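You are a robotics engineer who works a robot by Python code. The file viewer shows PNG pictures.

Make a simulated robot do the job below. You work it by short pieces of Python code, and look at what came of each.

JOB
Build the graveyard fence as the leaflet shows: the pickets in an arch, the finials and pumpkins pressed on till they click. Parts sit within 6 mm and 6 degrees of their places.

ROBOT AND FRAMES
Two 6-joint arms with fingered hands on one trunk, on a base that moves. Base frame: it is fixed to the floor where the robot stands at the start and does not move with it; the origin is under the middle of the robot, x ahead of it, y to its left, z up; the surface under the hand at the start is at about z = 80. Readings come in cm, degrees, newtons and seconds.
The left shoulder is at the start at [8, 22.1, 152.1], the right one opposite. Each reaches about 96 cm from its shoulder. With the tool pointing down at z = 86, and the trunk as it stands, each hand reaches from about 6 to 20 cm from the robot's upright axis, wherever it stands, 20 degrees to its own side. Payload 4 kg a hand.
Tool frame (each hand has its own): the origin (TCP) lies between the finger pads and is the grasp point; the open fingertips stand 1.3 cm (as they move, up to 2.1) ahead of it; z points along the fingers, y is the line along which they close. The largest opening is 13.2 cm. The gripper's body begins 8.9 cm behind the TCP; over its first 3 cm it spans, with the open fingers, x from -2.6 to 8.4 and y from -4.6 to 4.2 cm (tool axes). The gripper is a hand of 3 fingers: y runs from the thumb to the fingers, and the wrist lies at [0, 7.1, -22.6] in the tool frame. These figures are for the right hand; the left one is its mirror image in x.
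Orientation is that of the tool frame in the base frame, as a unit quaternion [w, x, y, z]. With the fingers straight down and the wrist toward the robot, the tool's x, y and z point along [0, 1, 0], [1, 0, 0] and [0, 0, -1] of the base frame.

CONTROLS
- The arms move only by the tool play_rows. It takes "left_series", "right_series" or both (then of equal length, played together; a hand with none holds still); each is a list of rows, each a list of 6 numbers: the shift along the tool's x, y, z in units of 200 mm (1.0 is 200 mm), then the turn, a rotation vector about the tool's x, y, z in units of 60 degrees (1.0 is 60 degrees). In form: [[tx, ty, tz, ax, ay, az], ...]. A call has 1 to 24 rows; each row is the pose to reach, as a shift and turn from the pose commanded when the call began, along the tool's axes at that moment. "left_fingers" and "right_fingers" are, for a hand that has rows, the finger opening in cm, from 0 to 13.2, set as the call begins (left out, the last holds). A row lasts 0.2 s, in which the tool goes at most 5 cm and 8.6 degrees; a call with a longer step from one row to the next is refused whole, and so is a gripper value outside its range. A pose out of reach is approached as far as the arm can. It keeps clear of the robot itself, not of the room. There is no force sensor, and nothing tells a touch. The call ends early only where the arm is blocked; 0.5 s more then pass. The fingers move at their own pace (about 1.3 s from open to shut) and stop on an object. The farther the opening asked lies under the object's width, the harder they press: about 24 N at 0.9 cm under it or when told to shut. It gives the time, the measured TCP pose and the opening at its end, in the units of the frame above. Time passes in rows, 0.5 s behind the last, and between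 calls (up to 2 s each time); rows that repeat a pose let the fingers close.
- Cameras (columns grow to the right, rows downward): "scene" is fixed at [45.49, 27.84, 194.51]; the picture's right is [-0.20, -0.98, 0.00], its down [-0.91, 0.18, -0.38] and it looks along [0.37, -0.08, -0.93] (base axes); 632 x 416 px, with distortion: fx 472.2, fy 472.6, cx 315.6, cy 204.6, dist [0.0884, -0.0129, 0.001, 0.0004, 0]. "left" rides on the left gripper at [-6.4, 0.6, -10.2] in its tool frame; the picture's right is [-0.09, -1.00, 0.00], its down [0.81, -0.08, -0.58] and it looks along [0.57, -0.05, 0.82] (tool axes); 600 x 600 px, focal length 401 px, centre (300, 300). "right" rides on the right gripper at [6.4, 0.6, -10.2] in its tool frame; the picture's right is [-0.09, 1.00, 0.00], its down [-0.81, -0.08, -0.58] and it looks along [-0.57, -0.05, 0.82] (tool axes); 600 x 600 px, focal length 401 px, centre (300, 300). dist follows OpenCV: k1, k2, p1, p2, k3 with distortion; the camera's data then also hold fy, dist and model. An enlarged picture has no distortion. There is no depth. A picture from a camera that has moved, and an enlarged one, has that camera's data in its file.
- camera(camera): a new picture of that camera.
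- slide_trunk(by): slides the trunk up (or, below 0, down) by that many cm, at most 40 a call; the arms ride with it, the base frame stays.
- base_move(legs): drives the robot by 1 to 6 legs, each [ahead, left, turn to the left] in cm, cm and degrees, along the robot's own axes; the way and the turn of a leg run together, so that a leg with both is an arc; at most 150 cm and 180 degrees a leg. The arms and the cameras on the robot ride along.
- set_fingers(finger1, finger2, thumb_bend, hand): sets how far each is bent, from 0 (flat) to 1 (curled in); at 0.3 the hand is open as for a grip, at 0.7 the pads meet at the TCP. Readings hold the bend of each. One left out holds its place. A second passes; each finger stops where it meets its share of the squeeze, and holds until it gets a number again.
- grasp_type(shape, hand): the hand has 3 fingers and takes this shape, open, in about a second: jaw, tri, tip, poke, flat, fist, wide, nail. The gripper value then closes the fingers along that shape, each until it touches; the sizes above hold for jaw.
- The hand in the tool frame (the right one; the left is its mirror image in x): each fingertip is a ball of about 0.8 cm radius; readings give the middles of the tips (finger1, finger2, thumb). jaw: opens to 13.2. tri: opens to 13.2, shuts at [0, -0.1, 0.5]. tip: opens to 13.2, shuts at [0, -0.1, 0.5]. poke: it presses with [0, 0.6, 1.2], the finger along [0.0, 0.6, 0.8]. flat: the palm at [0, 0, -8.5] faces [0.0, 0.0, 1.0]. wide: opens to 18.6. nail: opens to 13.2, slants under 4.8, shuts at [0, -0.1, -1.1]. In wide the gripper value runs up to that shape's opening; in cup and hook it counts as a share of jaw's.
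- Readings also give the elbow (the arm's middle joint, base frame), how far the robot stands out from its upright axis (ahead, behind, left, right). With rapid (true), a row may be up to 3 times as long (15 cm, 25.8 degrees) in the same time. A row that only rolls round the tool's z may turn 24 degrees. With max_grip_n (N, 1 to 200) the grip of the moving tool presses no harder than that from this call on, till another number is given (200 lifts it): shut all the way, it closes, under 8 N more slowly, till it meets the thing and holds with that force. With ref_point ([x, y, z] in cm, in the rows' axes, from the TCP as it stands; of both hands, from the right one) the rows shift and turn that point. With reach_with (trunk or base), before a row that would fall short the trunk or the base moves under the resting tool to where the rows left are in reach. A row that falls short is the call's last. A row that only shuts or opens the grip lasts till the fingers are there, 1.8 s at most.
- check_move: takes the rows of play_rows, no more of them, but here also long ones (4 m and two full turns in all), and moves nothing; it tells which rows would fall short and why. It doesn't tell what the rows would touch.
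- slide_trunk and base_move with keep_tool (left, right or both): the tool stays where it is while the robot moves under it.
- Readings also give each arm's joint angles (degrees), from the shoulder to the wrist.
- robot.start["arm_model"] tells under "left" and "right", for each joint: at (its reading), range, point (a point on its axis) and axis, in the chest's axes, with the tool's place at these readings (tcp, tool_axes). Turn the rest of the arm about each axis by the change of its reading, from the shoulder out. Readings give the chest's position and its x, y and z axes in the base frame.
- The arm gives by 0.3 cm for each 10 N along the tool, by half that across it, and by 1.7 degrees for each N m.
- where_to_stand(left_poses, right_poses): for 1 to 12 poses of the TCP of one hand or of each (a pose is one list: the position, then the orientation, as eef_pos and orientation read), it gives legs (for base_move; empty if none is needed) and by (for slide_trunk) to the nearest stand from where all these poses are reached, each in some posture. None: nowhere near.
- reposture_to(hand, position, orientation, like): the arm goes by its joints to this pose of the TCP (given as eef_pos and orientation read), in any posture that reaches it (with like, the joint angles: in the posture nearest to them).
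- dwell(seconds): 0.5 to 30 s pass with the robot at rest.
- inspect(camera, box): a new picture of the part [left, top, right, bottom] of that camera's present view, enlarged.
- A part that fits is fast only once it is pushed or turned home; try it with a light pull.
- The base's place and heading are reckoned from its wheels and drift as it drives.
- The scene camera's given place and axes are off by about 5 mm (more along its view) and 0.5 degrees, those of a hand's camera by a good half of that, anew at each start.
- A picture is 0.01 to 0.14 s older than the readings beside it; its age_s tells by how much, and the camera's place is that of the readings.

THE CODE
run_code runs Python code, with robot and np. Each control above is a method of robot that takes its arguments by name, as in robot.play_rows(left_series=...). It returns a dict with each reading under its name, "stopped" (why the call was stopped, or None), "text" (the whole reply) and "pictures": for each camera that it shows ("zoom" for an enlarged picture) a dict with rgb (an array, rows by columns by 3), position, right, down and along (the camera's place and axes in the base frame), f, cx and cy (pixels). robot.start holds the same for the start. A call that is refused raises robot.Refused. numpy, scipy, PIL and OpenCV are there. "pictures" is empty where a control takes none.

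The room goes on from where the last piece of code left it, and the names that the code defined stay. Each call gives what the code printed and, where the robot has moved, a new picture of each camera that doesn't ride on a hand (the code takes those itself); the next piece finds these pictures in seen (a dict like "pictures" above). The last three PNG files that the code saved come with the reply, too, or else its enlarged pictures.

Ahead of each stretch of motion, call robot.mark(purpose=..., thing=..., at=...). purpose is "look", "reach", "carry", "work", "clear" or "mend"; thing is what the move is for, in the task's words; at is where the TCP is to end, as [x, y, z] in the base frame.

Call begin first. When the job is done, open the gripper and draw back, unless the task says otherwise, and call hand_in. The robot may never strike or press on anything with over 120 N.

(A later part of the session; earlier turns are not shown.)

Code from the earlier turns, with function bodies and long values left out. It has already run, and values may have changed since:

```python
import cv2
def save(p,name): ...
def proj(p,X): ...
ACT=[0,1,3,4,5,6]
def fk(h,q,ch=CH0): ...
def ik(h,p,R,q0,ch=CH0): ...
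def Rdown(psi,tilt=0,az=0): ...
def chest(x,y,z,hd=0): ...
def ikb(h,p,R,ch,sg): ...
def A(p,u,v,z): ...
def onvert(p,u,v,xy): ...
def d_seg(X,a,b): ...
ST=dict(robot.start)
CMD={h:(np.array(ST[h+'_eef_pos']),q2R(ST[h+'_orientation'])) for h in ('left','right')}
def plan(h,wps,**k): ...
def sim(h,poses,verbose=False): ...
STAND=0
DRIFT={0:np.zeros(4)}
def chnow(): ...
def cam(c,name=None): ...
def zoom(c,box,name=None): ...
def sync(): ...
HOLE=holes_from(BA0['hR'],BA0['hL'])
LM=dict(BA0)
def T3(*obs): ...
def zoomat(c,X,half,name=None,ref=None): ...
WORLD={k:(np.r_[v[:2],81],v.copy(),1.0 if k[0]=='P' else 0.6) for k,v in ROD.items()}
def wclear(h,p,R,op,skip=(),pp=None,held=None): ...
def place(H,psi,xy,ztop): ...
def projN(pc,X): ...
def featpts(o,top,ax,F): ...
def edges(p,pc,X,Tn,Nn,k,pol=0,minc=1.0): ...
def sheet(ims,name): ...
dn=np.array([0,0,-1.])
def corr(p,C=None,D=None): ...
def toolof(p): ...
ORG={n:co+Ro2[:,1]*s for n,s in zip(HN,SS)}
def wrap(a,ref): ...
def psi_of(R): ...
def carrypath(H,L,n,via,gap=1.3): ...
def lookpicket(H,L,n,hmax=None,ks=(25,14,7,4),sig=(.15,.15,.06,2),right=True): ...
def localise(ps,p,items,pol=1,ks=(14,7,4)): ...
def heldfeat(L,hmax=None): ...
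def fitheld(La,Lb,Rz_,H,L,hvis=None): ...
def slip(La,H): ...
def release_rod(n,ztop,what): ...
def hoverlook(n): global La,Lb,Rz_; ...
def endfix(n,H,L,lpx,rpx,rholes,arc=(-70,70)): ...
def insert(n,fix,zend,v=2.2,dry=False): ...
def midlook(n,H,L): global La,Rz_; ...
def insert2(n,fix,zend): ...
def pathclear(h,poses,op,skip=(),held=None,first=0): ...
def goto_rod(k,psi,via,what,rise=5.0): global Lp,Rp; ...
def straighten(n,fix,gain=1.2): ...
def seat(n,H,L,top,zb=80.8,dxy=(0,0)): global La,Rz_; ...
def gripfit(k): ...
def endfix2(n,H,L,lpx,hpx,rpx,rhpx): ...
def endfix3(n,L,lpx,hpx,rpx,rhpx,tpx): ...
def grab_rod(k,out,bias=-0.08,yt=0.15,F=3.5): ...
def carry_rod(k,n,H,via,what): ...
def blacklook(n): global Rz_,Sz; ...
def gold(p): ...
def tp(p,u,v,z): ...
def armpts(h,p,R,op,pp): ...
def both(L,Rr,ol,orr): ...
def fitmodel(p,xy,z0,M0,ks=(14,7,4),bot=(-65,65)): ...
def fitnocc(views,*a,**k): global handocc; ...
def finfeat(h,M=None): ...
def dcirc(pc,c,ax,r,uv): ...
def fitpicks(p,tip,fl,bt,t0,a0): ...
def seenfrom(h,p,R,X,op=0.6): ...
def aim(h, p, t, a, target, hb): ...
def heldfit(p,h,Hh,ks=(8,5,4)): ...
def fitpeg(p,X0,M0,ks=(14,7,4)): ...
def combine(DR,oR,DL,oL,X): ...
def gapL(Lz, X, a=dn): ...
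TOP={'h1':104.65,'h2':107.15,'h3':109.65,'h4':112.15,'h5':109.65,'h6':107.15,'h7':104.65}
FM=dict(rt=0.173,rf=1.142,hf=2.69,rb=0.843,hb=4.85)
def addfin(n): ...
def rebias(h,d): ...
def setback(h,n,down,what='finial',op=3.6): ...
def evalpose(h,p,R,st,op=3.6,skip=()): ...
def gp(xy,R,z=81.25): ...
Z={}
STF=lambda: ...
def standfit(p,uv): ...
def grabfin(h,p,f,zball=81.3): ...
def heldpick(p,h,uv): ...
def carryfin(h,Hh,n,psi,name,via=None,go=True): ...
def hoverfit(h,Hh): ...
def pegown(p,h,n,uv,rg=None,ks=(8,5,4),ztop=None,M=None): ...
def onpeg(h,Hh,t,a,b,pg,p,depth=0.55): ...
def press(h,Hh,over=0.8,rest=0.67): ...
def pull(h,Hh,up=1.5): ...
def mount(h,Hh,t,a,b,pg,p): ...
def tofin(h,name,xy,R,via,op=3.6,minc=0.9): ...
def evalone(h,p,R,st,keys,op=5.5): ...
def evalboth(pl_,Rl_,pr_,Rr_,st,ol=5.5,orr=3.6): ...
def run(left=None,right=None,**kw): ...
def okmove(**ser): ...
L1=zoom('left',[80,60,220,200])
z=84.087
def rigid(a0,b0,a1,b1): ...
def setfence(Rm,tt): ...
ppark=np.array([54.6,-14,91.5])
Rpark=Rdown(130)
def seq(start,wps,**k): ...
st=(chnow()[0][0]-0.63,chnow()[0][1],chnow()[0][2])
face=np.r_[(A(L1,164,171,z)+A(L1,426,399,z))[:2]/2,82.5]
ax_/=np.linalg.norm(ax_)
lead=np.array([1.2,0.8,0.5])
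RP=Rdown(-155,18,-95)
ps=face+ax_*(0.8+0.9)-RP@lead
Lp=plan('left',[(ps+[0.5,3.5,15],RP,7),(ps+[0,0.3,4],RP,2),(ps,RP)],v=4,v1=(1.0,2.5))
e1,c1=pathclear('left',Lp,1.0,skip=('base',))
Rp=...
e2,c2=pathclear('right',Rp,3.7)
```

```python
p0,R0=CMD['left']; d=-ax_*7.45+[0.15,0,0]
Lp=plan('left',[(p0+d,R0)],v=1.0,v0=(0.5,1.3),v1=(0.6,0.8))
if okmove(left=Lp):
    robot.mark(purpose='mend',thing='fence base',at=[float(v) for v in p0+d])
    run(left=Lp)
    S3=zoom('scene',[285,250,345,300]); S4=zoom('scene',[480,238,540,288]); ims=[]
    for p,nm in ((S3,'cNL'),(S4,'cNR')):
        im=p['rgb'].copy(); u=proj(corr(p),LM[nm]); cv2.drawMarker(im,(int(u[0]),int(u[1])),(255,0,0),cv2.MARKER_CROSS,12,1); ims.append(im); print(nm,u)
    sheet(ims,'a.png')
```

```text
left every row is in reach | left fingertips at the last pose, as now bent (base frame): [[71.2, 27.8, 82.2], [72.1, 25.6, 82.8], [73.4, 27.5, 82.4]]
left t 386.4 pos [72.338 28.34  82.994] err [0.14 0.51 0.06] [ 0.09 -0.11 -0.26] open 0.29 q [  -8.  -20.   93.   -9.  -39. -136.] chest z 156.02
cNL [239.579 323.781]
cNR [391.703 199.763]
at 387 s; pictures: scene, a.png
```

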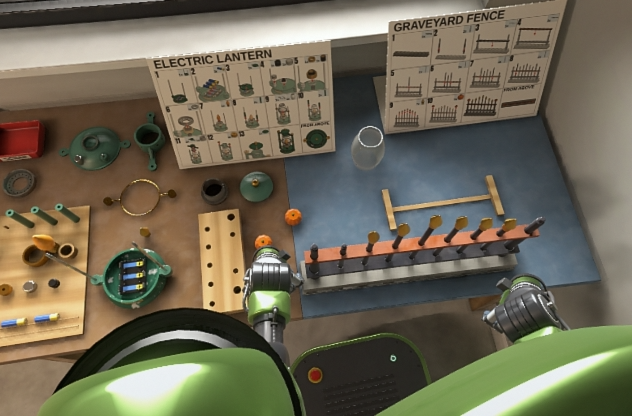

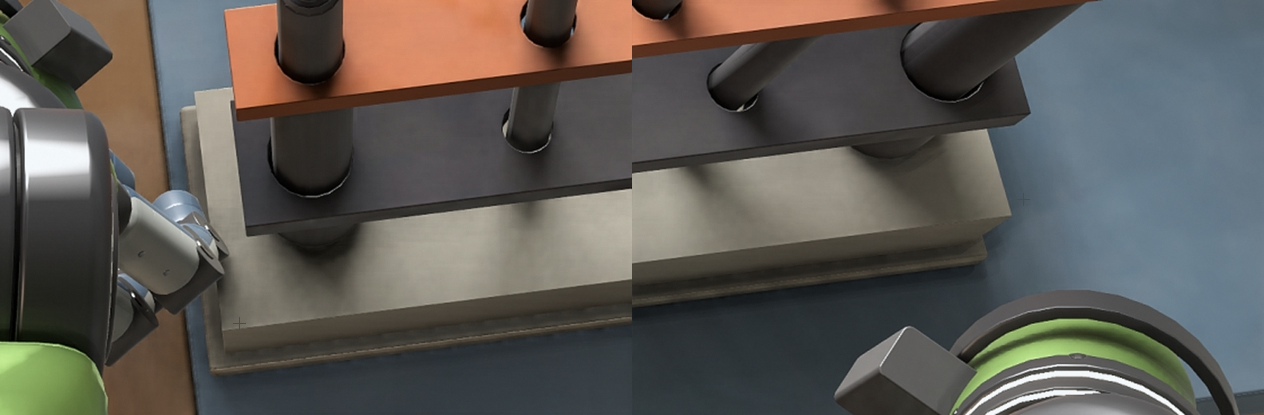

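```python
cNL=A(S3,222,331,z); cNR=A(S4,380,215,z); print(cNL-LM['cNL'],cNR-LM['cNR'])
Rm,tt,th=rigid(LM['cNR'],LM['cNL'],cNR,cNL); setfence(Rm,tt); print(th,ORG['h7'],ORG['hL'],ORG['hR'])
WORLD['collar']=(np.array([96.5,42.5,81.]),np.array([96.5,42.5,83.]),3.3)
RF2=Rdown(-102,2,30); g=gp([90.9,62.0],RF2); p0,R0=CMD['left']
Lp=plan('left',[(p0+ax_*3+[0,0,0.5],R0,1.5),(np.array([76,36,93]),Rdown(-148,8,-95),4),(np.array([89,46,98]),Rdown(-118),7),(g+[0.5,-2,11],RF2,3),(g+[0,0,6.3],RF2)],v=4.2,v0=(1.2,2),v1=(1.6,2))
e,PP=sim('left',Lp); print([(round(float(c_),1),k_) for c_,k_ in (wclear('left',p,R,3.6 if i>3 else 0.3,('base',),pp) for i,((p,R),pp) in enumerate(zip(Lp,PP)))])
print(evalone('left',g,RF2,st,('rodA','rodB','lant'),op=3.6)); okmove(left=Lp+[(g,RF2)])
```

```text
[-0.101  0.525 -0.002] [-0.359  0.489 -0.   ]
-0.2865774287535763 [71.115 16.946 99.78 ] [71.565 22.928 99.78 ] [ 68.196 -21.934  99.78 ]
left 17 rows; maxerr 0.0 min [  -9.  -20.   57.  -40.  -74. -143.] max [  23.   20.  107.   -5.  -39. -108.] maxstep 8.0
[(1.4, 'black'), (2.3, 'black'), (3.4, 'black'), (4.3, 'black'), (5.2, 'rackE'), (6.8, 'rackE'), (8.5, 'rackE'), (9.8, 'rackT'), (8.6, 'rodA'), (6.9, 'rodA'), (4.7, 'rodA'), (2.3, 'rodA'), (1.9, 'rodA'), (3.3, 'rodA'), (3.9, 'F2'), (3.0, 'F2'), (2.4, 'F2')]
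(array([ 23.,  29.,  30., -50., -43., -91.]), 0.0, {'rodA': 2.4, 'rodB': 8.8, 'lant': 2.1})
left every row is in reach | left fingertips at the last pose, as now bent (base frame): [[90.0, 61.0, 81.2], [92.3, 60.4, 81.2], [91.6, 62.7, 81.4]]
at 387 s; pictures: scene
```

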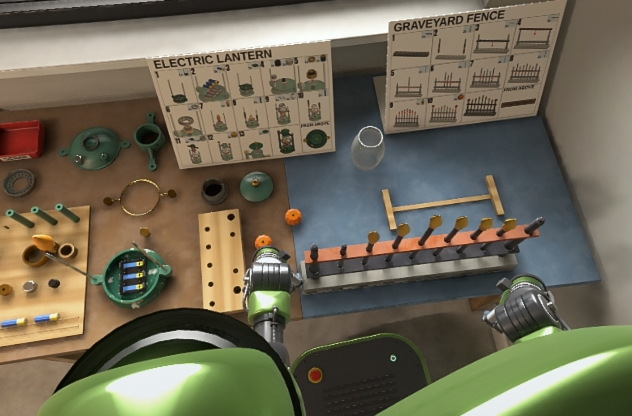

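```python
Lp=plan('left',[(p0+ax_*3+[0,0,0.5],R0,1.5),(np.array([76,35,93]),Rdown(-148,8,-95),4),(np.array([91.5,45,98]),Rdown(-118),7),(g+[2.2,-1.5,11],RF2,3),(g+[0,0,6.3],RF2)],v=4.2,v0=(1.2,2),v1=(1.6,2))
e,c=pathclear('left',Lp,3.6,skip=('base',),first=4)
if e<0.03 and c>1.0 and okmove(left=Lp):
    robot.mark(purpose='reach',thing='last finial',at=[float(v) for v in g])
    run(left=Lp[:5],quiet=True); run(left=Lp[5:],lf=3.6)
    Lf=cam('left'); Lz=zoomat('left',[90.9,62,82.3],60,ref=Lf); sheet([Lf['rgb'],Lz['rgb']],'a.png')
```

```text
left 18 rows; maxerr 0.0 min [  -9.  -20.   57.  -40.  -74. -143.] max [  23.   20.  107.   -6.  -39. -108.] maxstep 7.0
  clearance 2.4 ('F2', 17) start 1.46
left every row is in reach | left fingertips at the last pose, as now bent (base frame): [[90.0, 61.0, 87.5], [92.3, 60.4, 87.5], [91.6, 62.7, 87.7]]
left t 392.0 pos [90.909 62.407 88.144] err [-0.03  0.17  0.09] [-0.04 -0.1  -0.02] open 3.56 q [  24.   19.   59.  -39.  -56. -109.] chest z 156.16
at 392 s; pictures: scene, a.png
```

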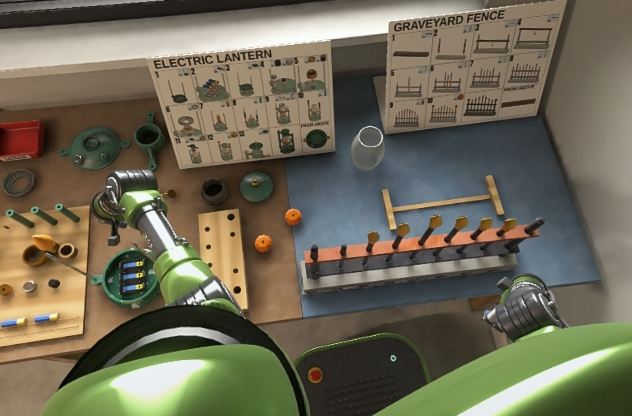

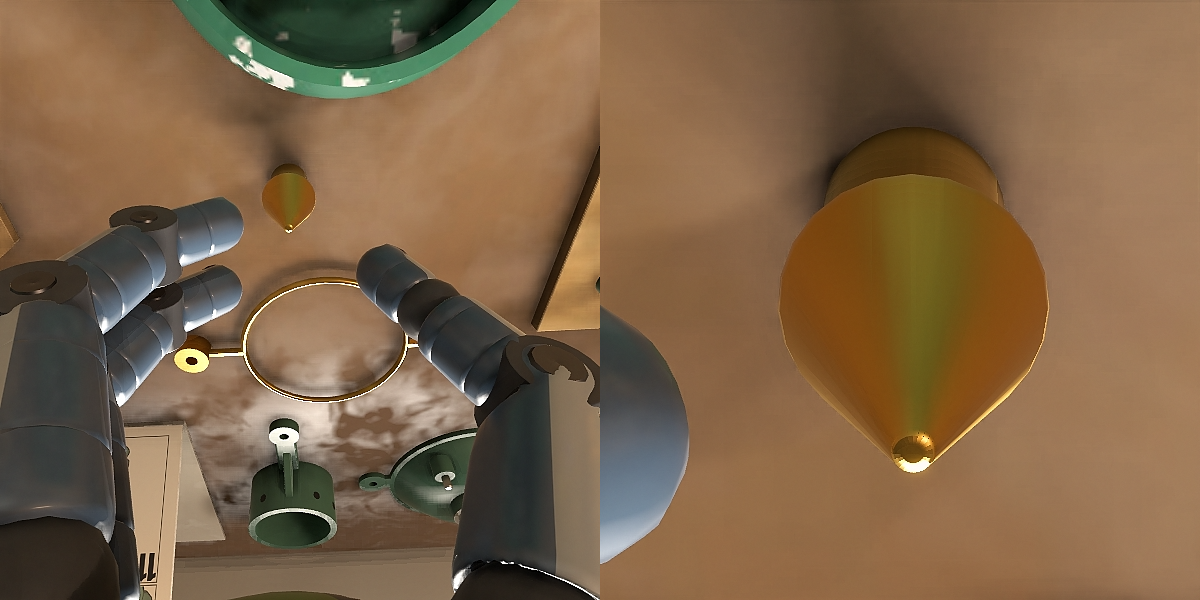

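```python
f,im=standfit(Lz,(313,452))
Sz=zoom('scene',[80,160,260,300]); im2=Sz['rgb'].copy(); pp=fk('left',np.array(ST['left_joint angles'],float),chnow())[2]
for tt_ in np.linspace(0,1,12):
    c_=pp[3]+(pp[5]-pp[3])*tt_; u=proj(corr(Sz),c_); rr=(5+(3.8-5)*tt_)*Sz['f']/((c_-Sz['position'])@np.array(Sz['along'])); cv2.circle(im2,(int(u[0]),int(u[1])),int(rr),(255,0,0),1)
u=proj(corr(Sz),[79.8,57.6,105]); cv2.drawMarker(im2,(int(u[0]),int(u[1])),(0,255,255),cv2.MARKER_CROSS,12,1)
sheet([im,im2],'a.png')
q,_=ik('left',g,RF2,np.array(ST['left_joint angles'],float),chnow()); pp=fk('left',q,chnow())[2]; print(pp[3],pp[5], d_seg(np.array([[79.8,57.6,105.]]),pp[3],pp[5]))
```

```text
fit [(82, 0.68)] shift [ 0.09 -0.01 -0.18  0.   -0.  ]
finial tip [91.07 62.08 84.77]
[ 63.621  44.14  124.964] [ 88.79   54.933 104.132] [7.031]
at 392 s; pictures: a.png
```

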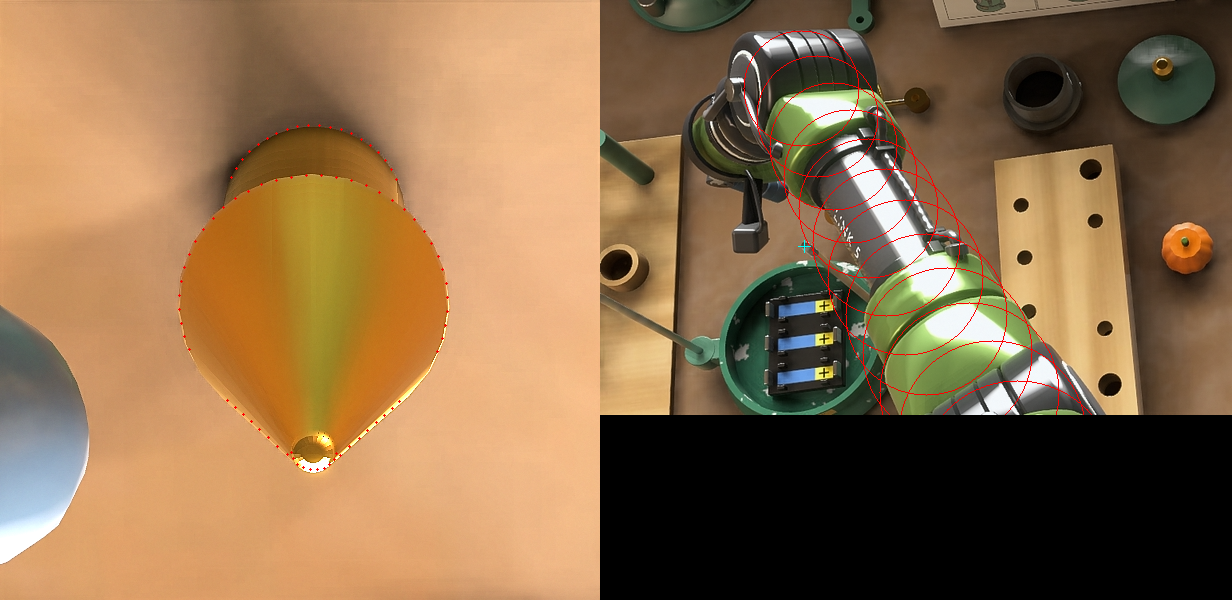

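```python
La=grabfin('left',Lz,f,81.25); Sz=zoom('scene',[80,160,260,300]); sheet([La['rgb'],Sz['rgb']],'a.png')
```

```text
move [ 0.09 -0.17 -6.31]
left t 393.9 pos [91.08  62.217 81.774] err [0.05 0.16 0.03] [-0.04 -0.1  -0.02] open 3.56 q [ 23.  26.  34. -49. -44. -94.] chest z 156.16
left t 395.5 pos [91.    62.237 81.764] err [-0.03  0.17  0.02] [-0.04 -0.1  -0.02] open 0.82 q [ 24.  27.  34. -49. -44. -94.] chest z 156.16
[[-1.23, 1.33, 0.59], [1.18, 1.23, 0.53], [-0.01, -1.23, 0.43]]
at 395 s; pictures: scene, a.png
```

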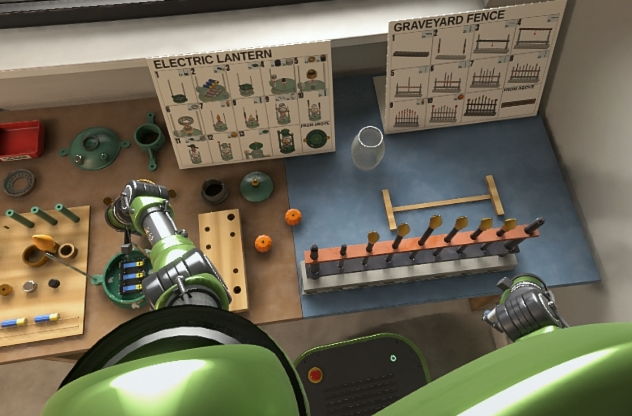

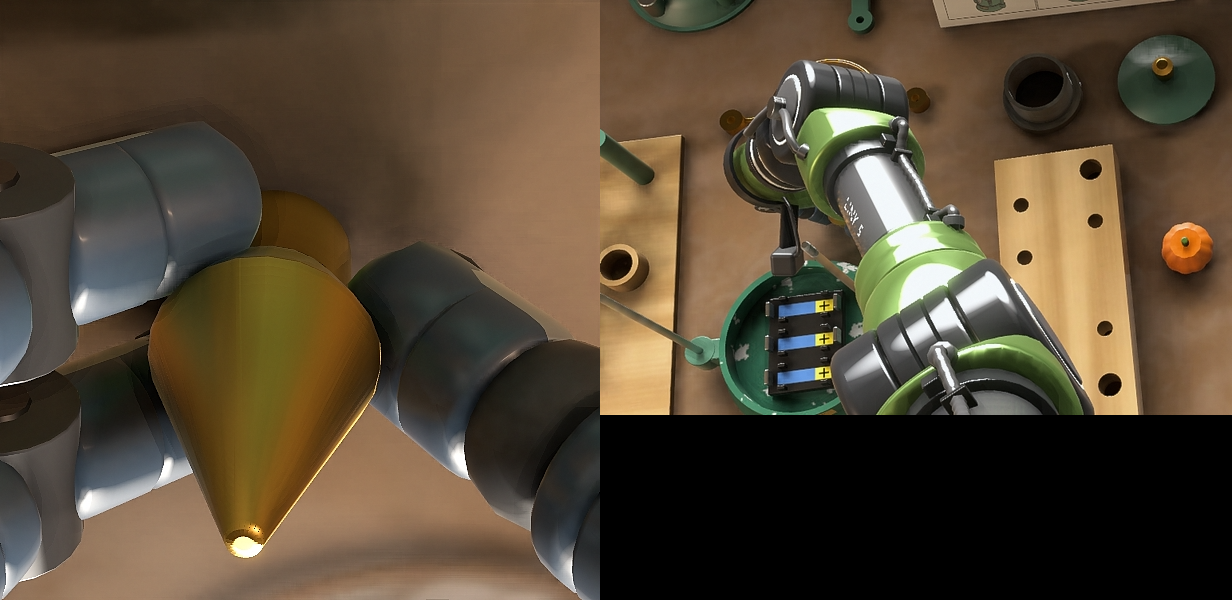

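```python
HL0=dict(top=np.array([-0.15,0.52,-3.35]),ax=np.array([0.02,-0.04,0.999]))
p0,R0=CMD['left']; ph,Rh=place(HL0,180,ORG['h7'],TOP['h7']+1.6+FM['hb'])
Lp=plan('left',[(p0+[0,0,5],R0,2.5),(np.array([93,59,93]),RF2,4),(np.array([91.5,44,103]),Rdown(-122),10),(ph+[8,1,2],Rdown(-175),7),(ph+[0,0,1.0],Rh,0.8),(ph,Rh)],v=4.2,v0=(1.3,1.5),v1=(1.2,1.5))
e,c=pathclear('left',Lp,1.2,skip=('F2',),held=(HL0['top'],HL0['top']+HL0['ax']*4.0,0.85))
if e<0.03 and c>1.0 and okmove(left=Lp):
    WORLD.pop('F2'); robot.mark(purpose='carry',thing='last finial',at=[float(v) for v in ph-[0,0,2.8]])
    run(left=Lp,max_grip_n=14); print(ST['left_fingertips'])
    La=zoom('left',[200,170,400,370]); Sz=zoomat('scene',ORG['h7']+[0,0,6],25); sheet([La['rgb'],Sz['rgb']],'a.png')
```

```text
left 21 rows; maxerr 0.0 min [ -43.  -11.   34.  -49.  -89. -146.] max [ 23.  27. 128. -24. -45. -94.] maxstep 10.0
  clearance 1.45 ('pkh7', 20) start 
left every row is in reach | left fingertips at the last pose, as now bent (base frame): [[70.4, 17.5, 107.2], [70.5, 15.1, 107.2], [72.9, 16.3, 107.2]]
left t 400.7 pos [ 71.49   16.976 107.654] err [-0.01  0.11 -0.08] [ 0.06 -0.26 -0.06] open 0.77 q [ -43.  -12.  129.  -26.  -88. -143.] chest z 156.05
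[[-1.2, 1.01, 0.52], [1.1, 1.1, 0.53], [0.08, -1.07, 0.28]]
at 401 s; pictures: scene, a.png
```

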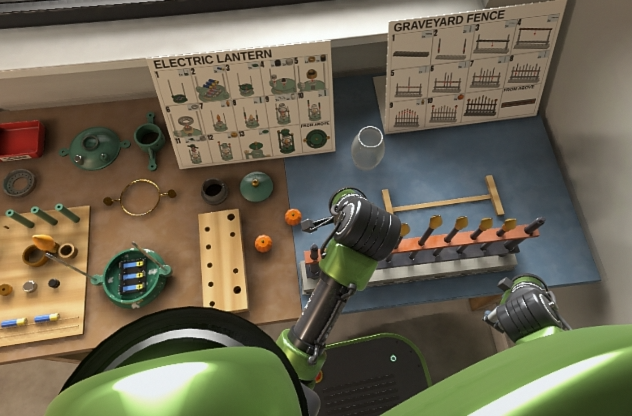

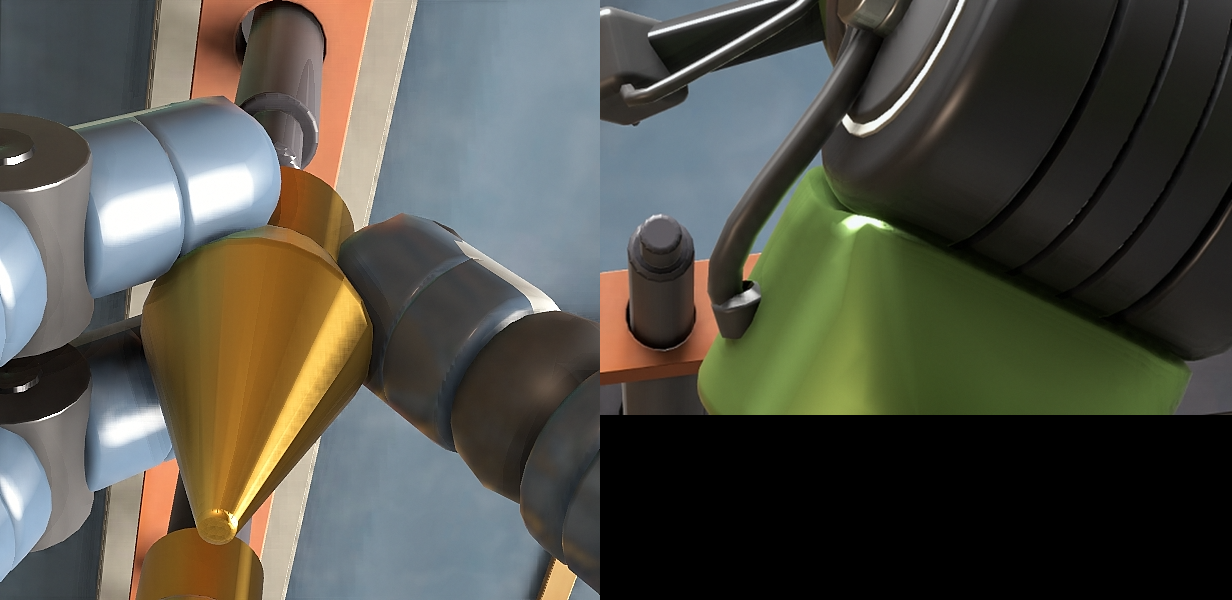

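```python
t,a,HL,im0=heldpick(La,'left',(218,527))
pg,im1=pegown(La,'left','h7',(276,133),(-40,105)); b=t+a*FM['hb']; print('peg',pg,'bottom',b,'D',b-pg,'T-CMD',toolof(La)[0]-CMD['left'][0])
sheet([im0,im1],'a.png')
```

```text
fit [(67, 0.24)] shift [-0.01  0.03  0.05 -1.39 -0.29]
held top [ 0.02  0.75 -3.3 ] ax [-0.019 -0.09   0.996] bottom [-0.07  0.31  1.53] world ax [ 0.054  0.04  -0.998]
fit [(36, 0.9)] shift [-0.06 -0.06 -0.    0.3   0.04]
peg [ 71.003  17.057 104.646] bottom [ 71.231  17.056 106.214] D [ 0.228 -0.002  1.568] T-CMD [0.094 0.092 0.001]
at 401 s; pictures: a.png
```

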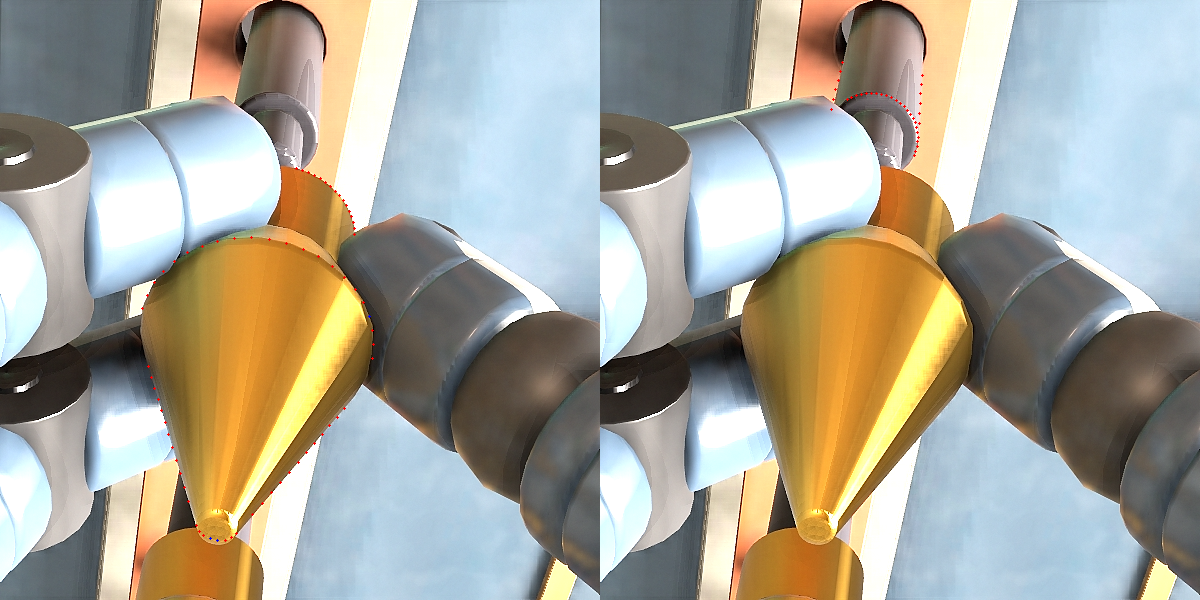

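```python
HL=mount('left',HL,t,a,b,pg,La)
```

```text
left t 402.3 pos [ 71.3    16.985 105.584] err [-0.05  0.06 -0.01] [ 0.13 -0.22 -0.15] open 0.77 q [ -40.  -13.  126.  -21.  -85. -143.] chest z 156.05
fit [(67, 0.17)] shift [ 0.   -0.01 -0.   -0.07 -0.08]
held top [ 0.03  0.74 -3.3 ] ax [-0.021 -0.089  0.996] bottom [-0.07  0.31  1.53] world ax [-0.003  0.001 -1.   ]
slip [-0.  0.  0.]
left t 403.6 pos [ 71.43   16.986 104.614] err [0.08 0.06 0.49] [ 0.05 -0.3  -0.14] open 0.82 q [ -40.  -13.  124.  -21.  -83. -143.] chest z 155.98
fit [(65, 0.18)] shift [ 0.05  0.09 -0.05  0.08  0.85]
held top [-0.06  0.81 -3.51] ax [-0.006 -0.091  0.996] bottom [-0.09  0.37  1.32] world ax [-0.    -0.013 -1.   ]
pressed: bottom [ 70.82  17.09 103.27]
left t 404.8 pos [ 71.421  16.956 105.524] err [ 0.07  0.03 -0.1 ] [ 0.21 -0.31 -0.23] open 0.73 q [ -40.  -13.  126.  -21.  -85. -143.] chest z 156.01
fit [(64, 0.15)] shift [-0.01  0.03  0.02 -0.06  0.22]
held top [-0.09  0.83 -3.43] ax [-0.002 -0.089  0.996] bottom [-0.1   0.39  1.4 ] world ax [-0.001 -0.015 -1.   ]
pulled: bottom [ 70.93  17.19 104.16]
at 405 s; pictures: scene, a.png
```

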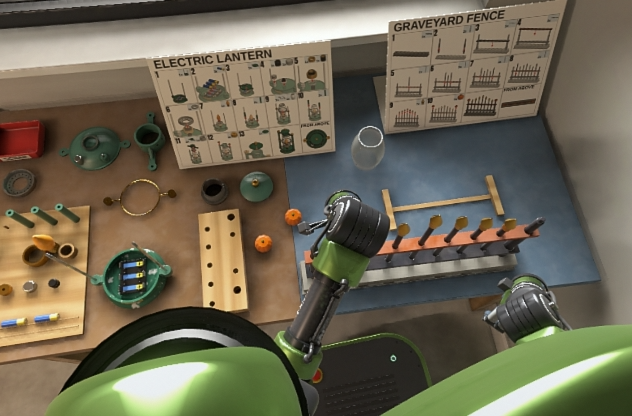

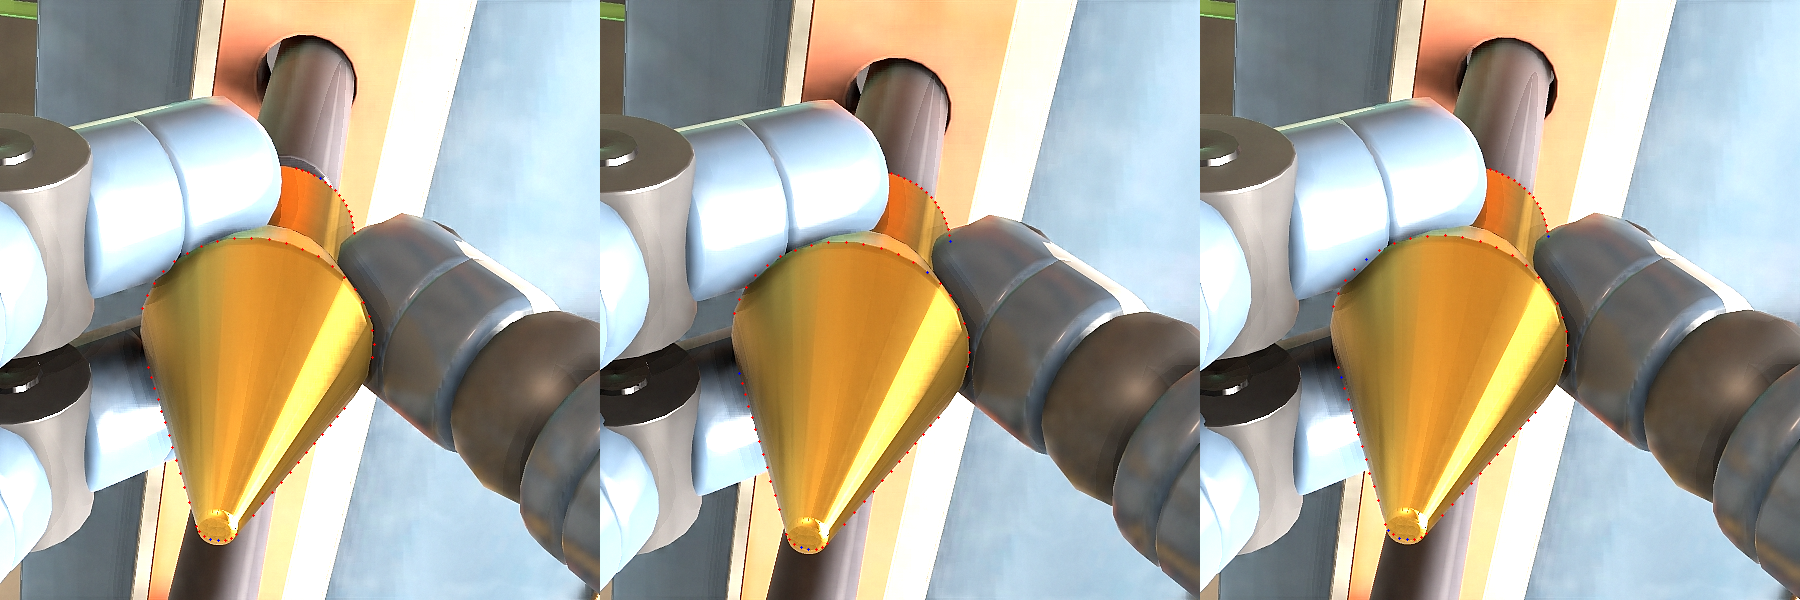

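```python
setback('left','h7',0.95)
def gpk(xy,R,z=81.6): return np.r_[xy[:2],z]-R@[0,0.13,0.5]
RK2=Rdown(-68); g=gpk([87.55,25.3],RK2); p0,R0=CMD['left']
Lp=plan('left',[(p0+[0,0,6.8],R0,2),(np.array([82,20,110]),Rdown(-135),5),(g+[0,0,17],Rdown(-80),5),(g+[0,0,6.0],RK2)],v=4.0,w=8,v0=(1.5,2.5),v1=(1.6,2))
e,PP=sim('left',Lp); cl=[(round(float(c_),1),k_) for c_,k_ in (wclear('left',p,R,5.6,('base',),pp) for (p,R),pp in zip(Lp,PP))]; print(cl)
print(evalone('left',g,RK2,st,('postL','finh7','finh6','pk1','lid'),op=5.6))
if e<0.03 and min(cl)[0]>1.0 and okmove(left=Lp[1:]+[(g,RK2)]):
    robot.mark(purpose='reach',thing='pumpkin',at=[float(v) for v in g])
    run(left=Lp,lf=5.6)
    Lf=cam('left'); Lz=zoomat('left',[87.55,25.3,82],80,ref=Lf); sheet([Lf['rgb'],Lz['rgb']],'a.png')
```

```text
left t 407.0 pos [ 71.35   17.065 104.684] err [-0.    0.14  0.01] [ 0.21 -0.14 -0.23] open 3.67 q [ -40.  -13.  125.  -21.  -84. -143.] chest z 156.01
left 21 rows; maxerr 0.0 min [ -39.  -12.   56.  -42. -114. -146.] max [-20.  20. 131. -20. -85. -48.] maxstep 10.0
[(1.7, 'finh7'), (1.7, 'finh7'), (1.8, 'finh7'), (2.8, 'finh7'), (2.0, 'finh7'), (1.7, 'finh7'), (2.1, 'finh7'), (3.2, 'finh7'), (4.5, 'finh7'), (5.5, 'finh7'), (6.5, 'finh7'), (7.7, 'finh7'), (8.7, 'finh7'), (8.6, 'postL'), (7.8, 'postL'), (7.2, 'postL'), (7.0, 'postL'), (7.1, 'postL'), (5.8, 'pk2'), (4.6, 'pk2'), (4.0, 'pk2')]
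(array([-20.,  29.,  31., -28., -89., -40.]), 0.0, {'postL': 5.5, 'finh7': 6.3, 'finh6': 9.3, 'pk1': 2.4, 'lid': 6.6})
left every row is in reach | left fingertips at the last pose, as now bent (base frame): [[87.6, 21.9, 81.6], [89.9, 22.8, 81.6], [86.8, 27.2, 81.7]]
left t 412.0 pos [87.57  25.631 88.134] err [0.07 0.21 0.03] [ 0.16 -0.2   0.17] open 5.62 q [ -20.   19.   58.  -30. -104.  -48.] chest z 155.93
at 412 s; pictures: scene, a.png
```

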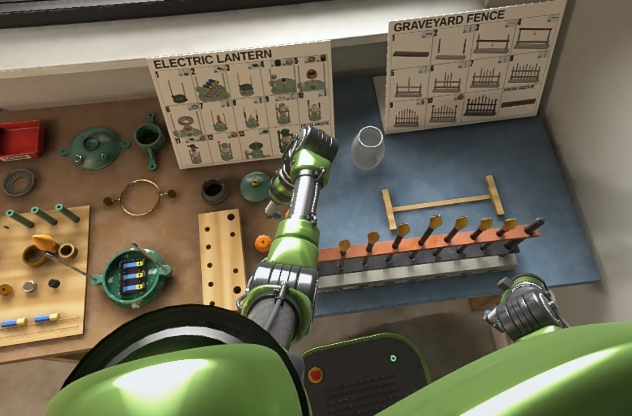

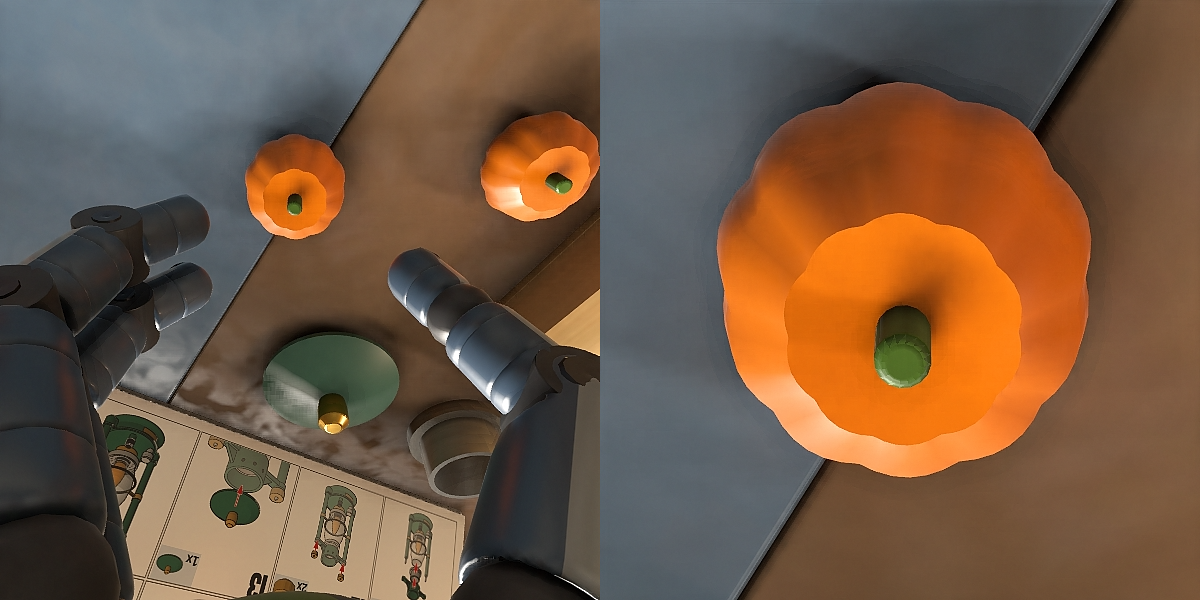

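```python
Rf=cam('right'); Z1=zoomat('right',[82.1,33.75,81.8],28,ref=Rf); Z2=zoomat('right',[87.55,25.3,81.8],28,ref=Rf); Z3=zoomat('left',[82.1,33.75,82],75,ref=Lf)
sheet([Z1['rgb'],Z2['rgb'],Z3['rgb']],'a.png')
c_=A(Lz,303,329,83.1); print(c_,np.linalg.norm(A(Lz,185,335,83.1)-A(Lz,421,320,83.1))/2,onvert(Lz,302,361,c_), np.linalg.norm(A(Lz,118,265,81.6)-A(Lz,491,265,81.6))/2)
```

```text
[87.438 25.29  83.1  ] 1.267604054788725 [87.44  25.287 83.967] 2.1381209174341618
at 412 s; pictures: a.png
```

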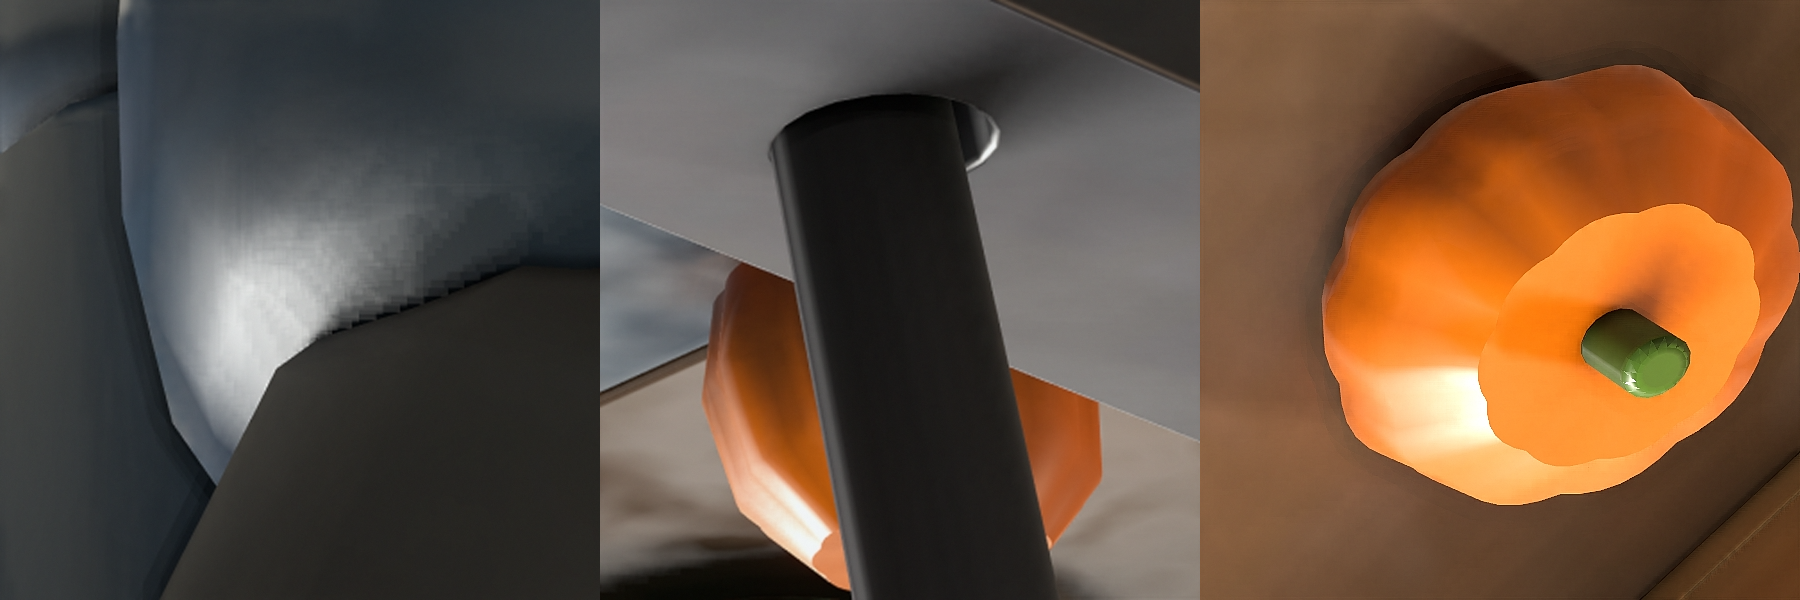

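```python
Zr=Z['right','pk2']; Zl=Z['left','pk2']
def topfit(p,uv,z,r=1.25,ks=(12,7,4),sigz=.01,ax=dn,sigt=.01):
    t,a,im=fitnocc([(p,[('rim',r,0,0,354,60)])],A(p,*uv,z),ax,sig=(.5,.5,sigz,sigt),ks=ks); return t,im[0]
t1,i1=topfit(Lz,(303,329),83.1); t2,i2=topfit(Zr,(292,268),83.1); t3,i3=topfit(Zl,(304,288),83.1); t4,i4=topfit(Z3,(420,335),83.1)
print(t1,t2,t3,t4)
print('tri',T3((Zr,*proj(corr(Zr),t2)),(Zl,*proj(corr(Zl),t3))),T3((Lz,*proj(corr(Lz),t1)),(Zr,*proj(corr(Zr),t2))))
print('stem',onvert(Z3,458,370,t4),onvert(Zr,298,298,t2))
sheet([i1,i2,i4],'a.png')
```

```text
fit [(43, 2.33)] shift [ 0.05  0.03  0.    0.   -0.  ]
fit [(60, 1.68)] shift [-0.04 -0.05  0.    0.   -0.  ]
fit [(45, 2.19)] shift [ 0.01 -0.02  0.    0.    0.  ]
fit [(37, 1.1)] shift [ 0.06  0.01  0.    0.   -0.  ]
[87.488 25.316 83.103] [87.599 25.194 83.101] [87.668 25.205 83.101] [82.077 33.94  83.104]
tri (array([87.635, 25.206, 83.094]), [0.03, 0.03]) (array([87.613, 25.365, 82.875]), [0.04, 0.04])
stem [82.09  33.939 83.875] [87.596 25.195 83.819]
at 412 s; pictures: a.png
```

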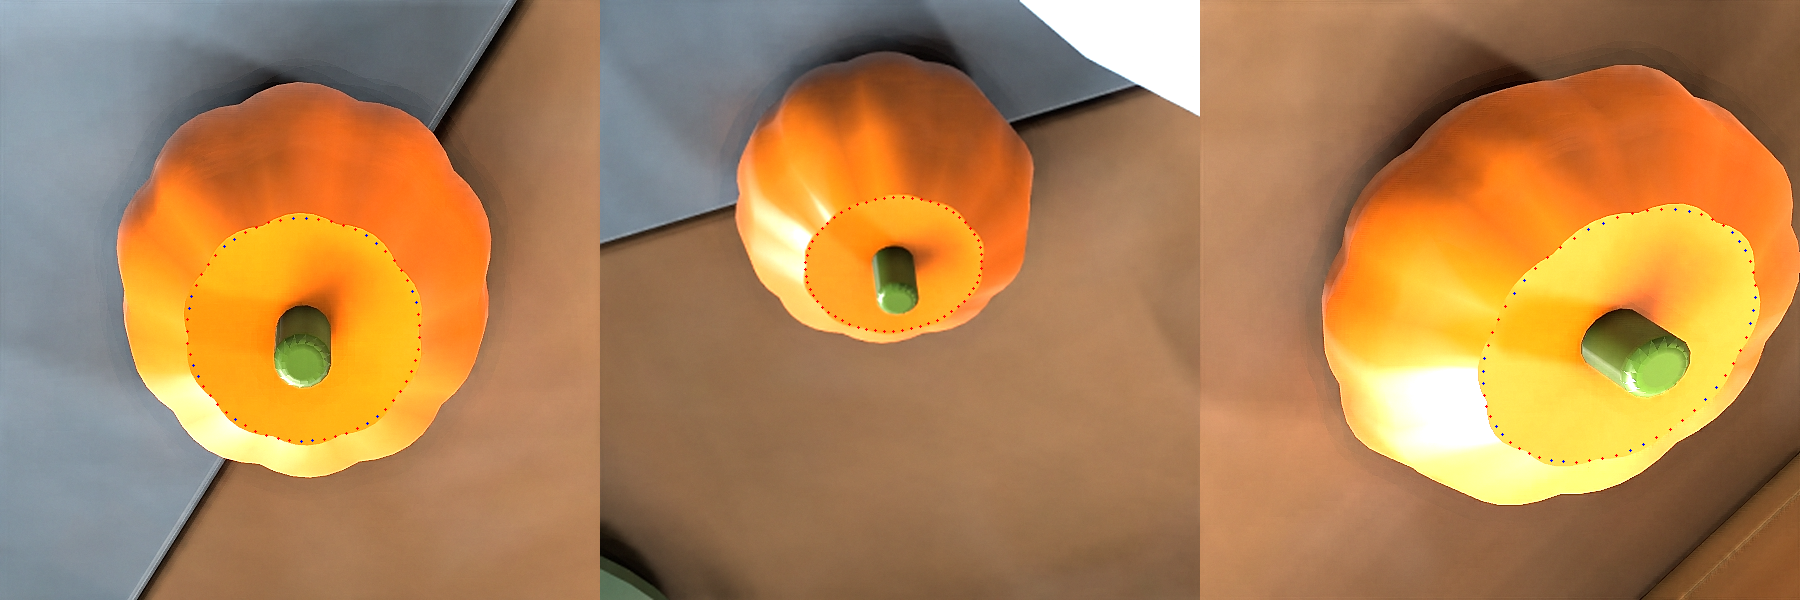

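```python
def grabpk(p,c,zball=81.55):
    T,R=toolof(p); p0,R0=CMD['left']; o=R@[0,0.13,0.45]; d=np.r_[c[:2],0]-(T+o); d[2]=zball-((T[2]+p0[2])/2+o[2]); print('move',d.round(2))
    P=plan('left',[(p0+[d[0],d[1],-1.5],R0,1),(p0+d,R0)],v=1.8,v1=(0.9,1.5))
    run(left=P); run(left=[CMD['left']],lf=0,max_grip_n=8); print(ST['left_fingertips'])
    return zoom('left',[180,160,420,400])
Ka=grabpk(Lz,[87.45,25.3]); save(Ka,'a.png')
```

```text
move [-0.27 -0.29 -6.12]
left t 413.9 pos [87.322 25.24  81.954] err [ 0.09  0.11 -0.03] [ 0.16 -0.2   0.17] open 5.62 q [-21.  26.  36. -28. -91. -40.] chest z 155.93
left t 415.5 pos [87.262 25.239 82.014] err [0.03 0.11 0.03] [ 0.16 -0.2   0.17] open 3.77 q [-21.  26.  36. -28. -91. -40.] chest z 155.93
[[-1.2, 2.52, 0.54], [1.2, 2.54, 0.5], [-0.04, -2.69, 0.36]]
at 416 s; pictures: scene, a.png
```

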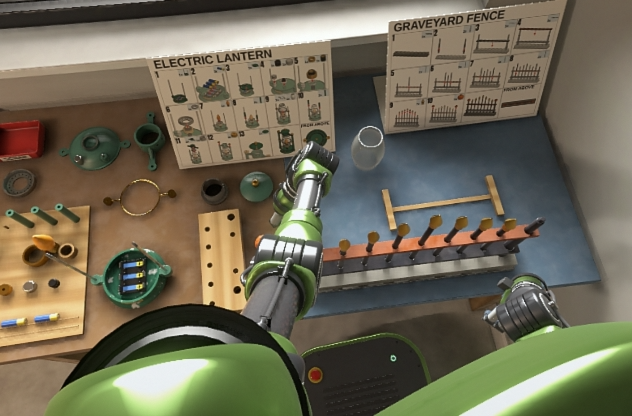

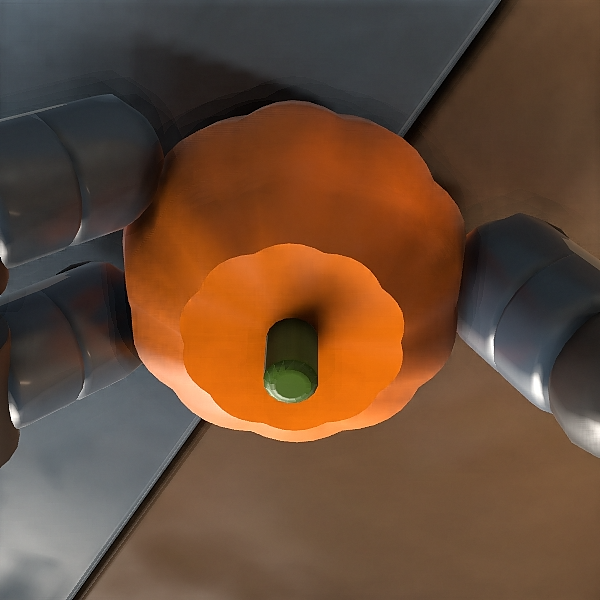

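```python
def ringcal(p,top):
    # radii of the rings that bound the near and far outline, for this upright pumpkin
    out=[]
    for r0,h,a0,a1 in ((1.26,0,0,354),(1.9,2.3,-45,45),(1.9,0.7,140,220)):
        pc=corr(p); r_=r0
        for k_ in (16,8,5):
            X,Tn,Nn=featpts(pc['position'],top,dn,[('rim',r_,h,a0,a1,40)]); E,nn,ok=edges(p,pc,X,Tn,Nn,k_); U=projN(pc,X); sc=np.linalg.norm(projN(pc,X+0.01*Nn)-U,axis=1)/0.01
            r_+=np.mean((((E-U)*nn).sum(1)/sc)[ok])
        out.append(('rim',round(r_,3),h,a0,a1,40 if h==0 else 24))
    return out
T,R=toolof(Ka); ktop=A(Ka,292,337,83.1); HK=dict(top=R.T@(ktop-T),ax=R.T@dn); print(HK, onvert(Ka,290,381,ktop)-ktop)
KF=ringcal(Ka,ktop); print(KF)
def pkfit(p,Hh,ks=(12,7,5)):
    T,R=toolof(p); t,a,ims=fitnocc([(p,KF)],T+R@Hh['top'],R@Hh['ax'],sig=(.3,.3,.15,5),ks=ks)
    Hn=dict(top=R.T@(t-T),ax=R.T@a); print('held top',Hn['top'].round(2),'ax',Hn['ax'].round(3),'bottom',(Hn['top']+Hn['ax']*3).round(2),'world ax',a.round(3)); return t,a,Hn,ims[0]
_,_,HKf,im0=pkfit(Ka,HK)
p0,R0=CMD['left']; ph,Rh=place(HK,172,ORG['hR'],106.4+3.0+3.0)
Lp=plan('left',[(p0+[0,0,6],R0,3),(np.array([86,22,105]),Rdown(-100),8),(np.array([82,-5,113]),Rdown(-160),10),(ph+[8,1,1.5],Rh,6),(ph+[0,0,0.6],Rh,0.5),(ph,Rh)],v=4.2,w=8,v0=(1.3,1.5),v1=(1.2,1.5))
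e,c=pathclear('left',Lp,4,skip=('pk2',),held=([0,0,0.5],[0,0,0.6],2.15)); both(Lp,[CMD['right']],4,3.7)
if e<0.03 and c>1.2 and okmove(left=Lp):
    WORLD.pop('pk2'); robot.mark(purpose='carry',thing='pumpkin',at=[float(v) for v in ph-[0,0,4.2]])
    run(left=Lp); print(ST['left_fingertips'])
    Kb=zoom('left',[180,130,420,370]); Lf=cam('left'); sheet([im0,Kb['rgb'],Lf['rgb']],'a.png')
```

```text
{'top': array([ 0.019,  0.163, -1.08 ]), 'ax': array([-0.006, -0.001,  1.   ])} [ 0.008 -0.016  0.823]
[('rim', np.float64(1.282), 0, 0, 354, 40), ('rim', np.float64(1.878), 2.3, -45, 45, 24), ('rim', np.float64(2.119), 0.7, 140, 220, 24)]
fit [(84, 1.37)] shift [ 0.02  0.01  0.09 -2.29  0.24]
held top [ 0.04  0.16 -1.17] ax [-0.044 -0.012  0.999] bottom [-0.09  0.13  1.83] world ax [-0.04  -0.004 -0.999]
left 24 rows; maxerr 0.0 min [ -73.   13.   36.  -43. -114. -123.] max [-20.  38.  97. -28. -85. -41.] maxstep 11.0
  clearance 1.98 ('postR', 23) start 
left 24 rows; maxerr 0.0 min [ -73.   13.   36.  -43. -114. -123.] max [-20.  38.  97. -28. -85. -41.] maxstep 11.0
right 24 rows; maxerr 0.0 min [   0.  -48.  120.  -39.  -51. -111.] max [   0.  -48.  120.  -39.  -51. -111.] maxstep 0.0
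arm-arm 8.5 at 23 of 24
left every row is in reach | left fingertips at the last pose, as now bent (base frame): [[66.1, -21.0, 110.8], [65.7, -23.3, 110.8], [71.1, -22.9, 111.0]]
left t 421.4 pos [ 68.351 -21.909 111.134] err [-0.01  0.03 -0.19] [-0.    0.09 -0.25] open 3.68 q [ -73.   36.   71.  -36.  -88. -119.] chest z 156.07
[[-1.18, 2.38, 0.53], [1.2, 2.54, 0.5], [-0.04, -2.69, 0.36]]
at 421 s; pictures: scene, a.png
```

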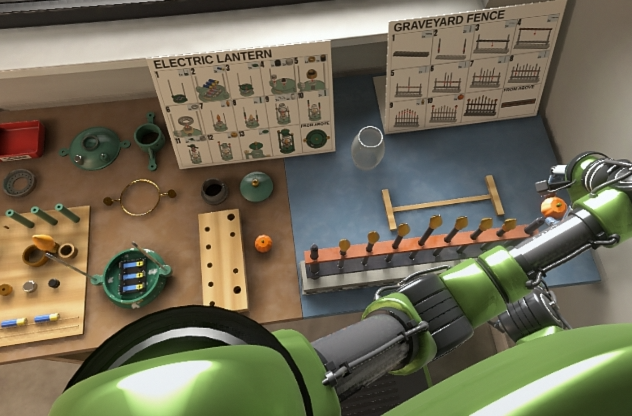

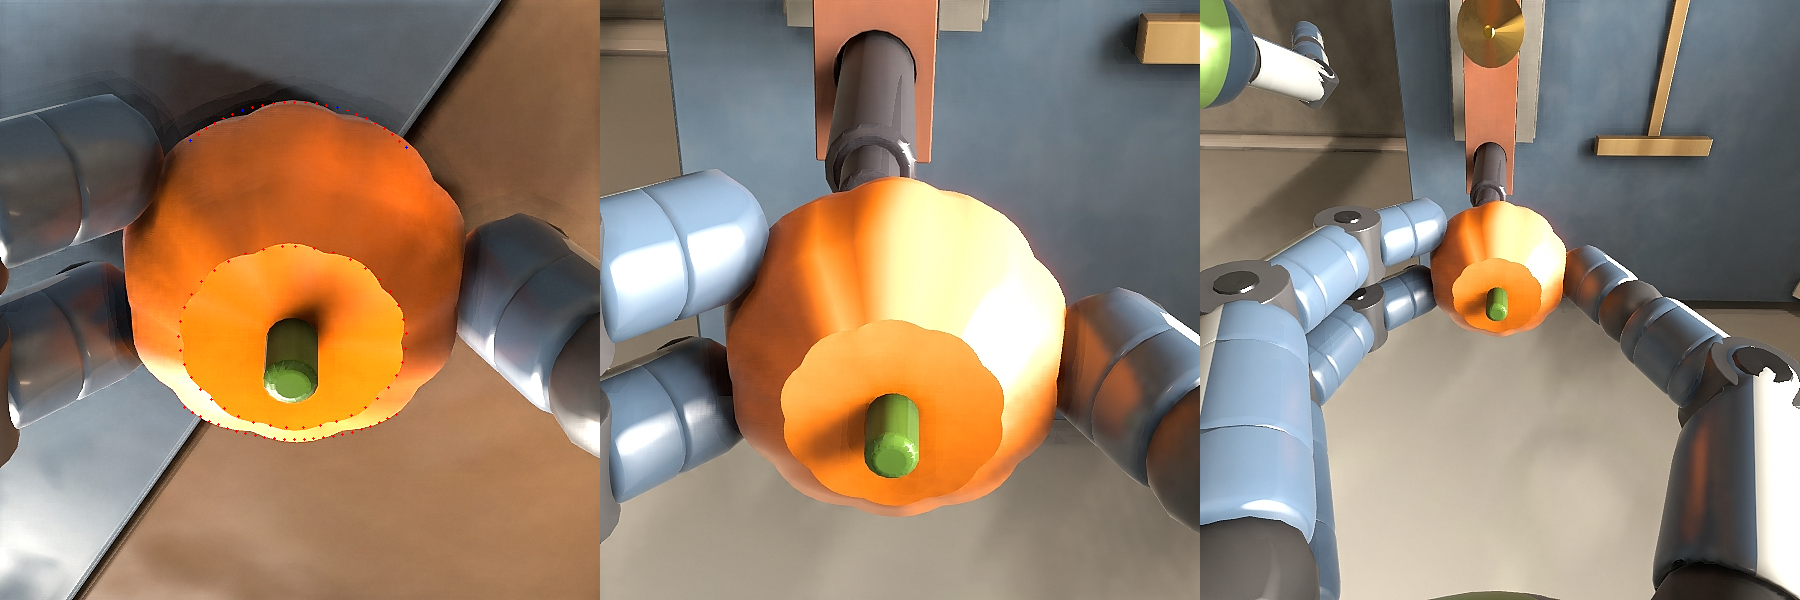

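```python
Sz=zoomat('scene',np.r_[ORG['hR'][:2],108],22); Kc=zoom('left',[250,150,330,230])
sheet([Sz['rgb'],Kc['rgb']],'a.png')
```

```text
at 421 s; pictures: a.png
```

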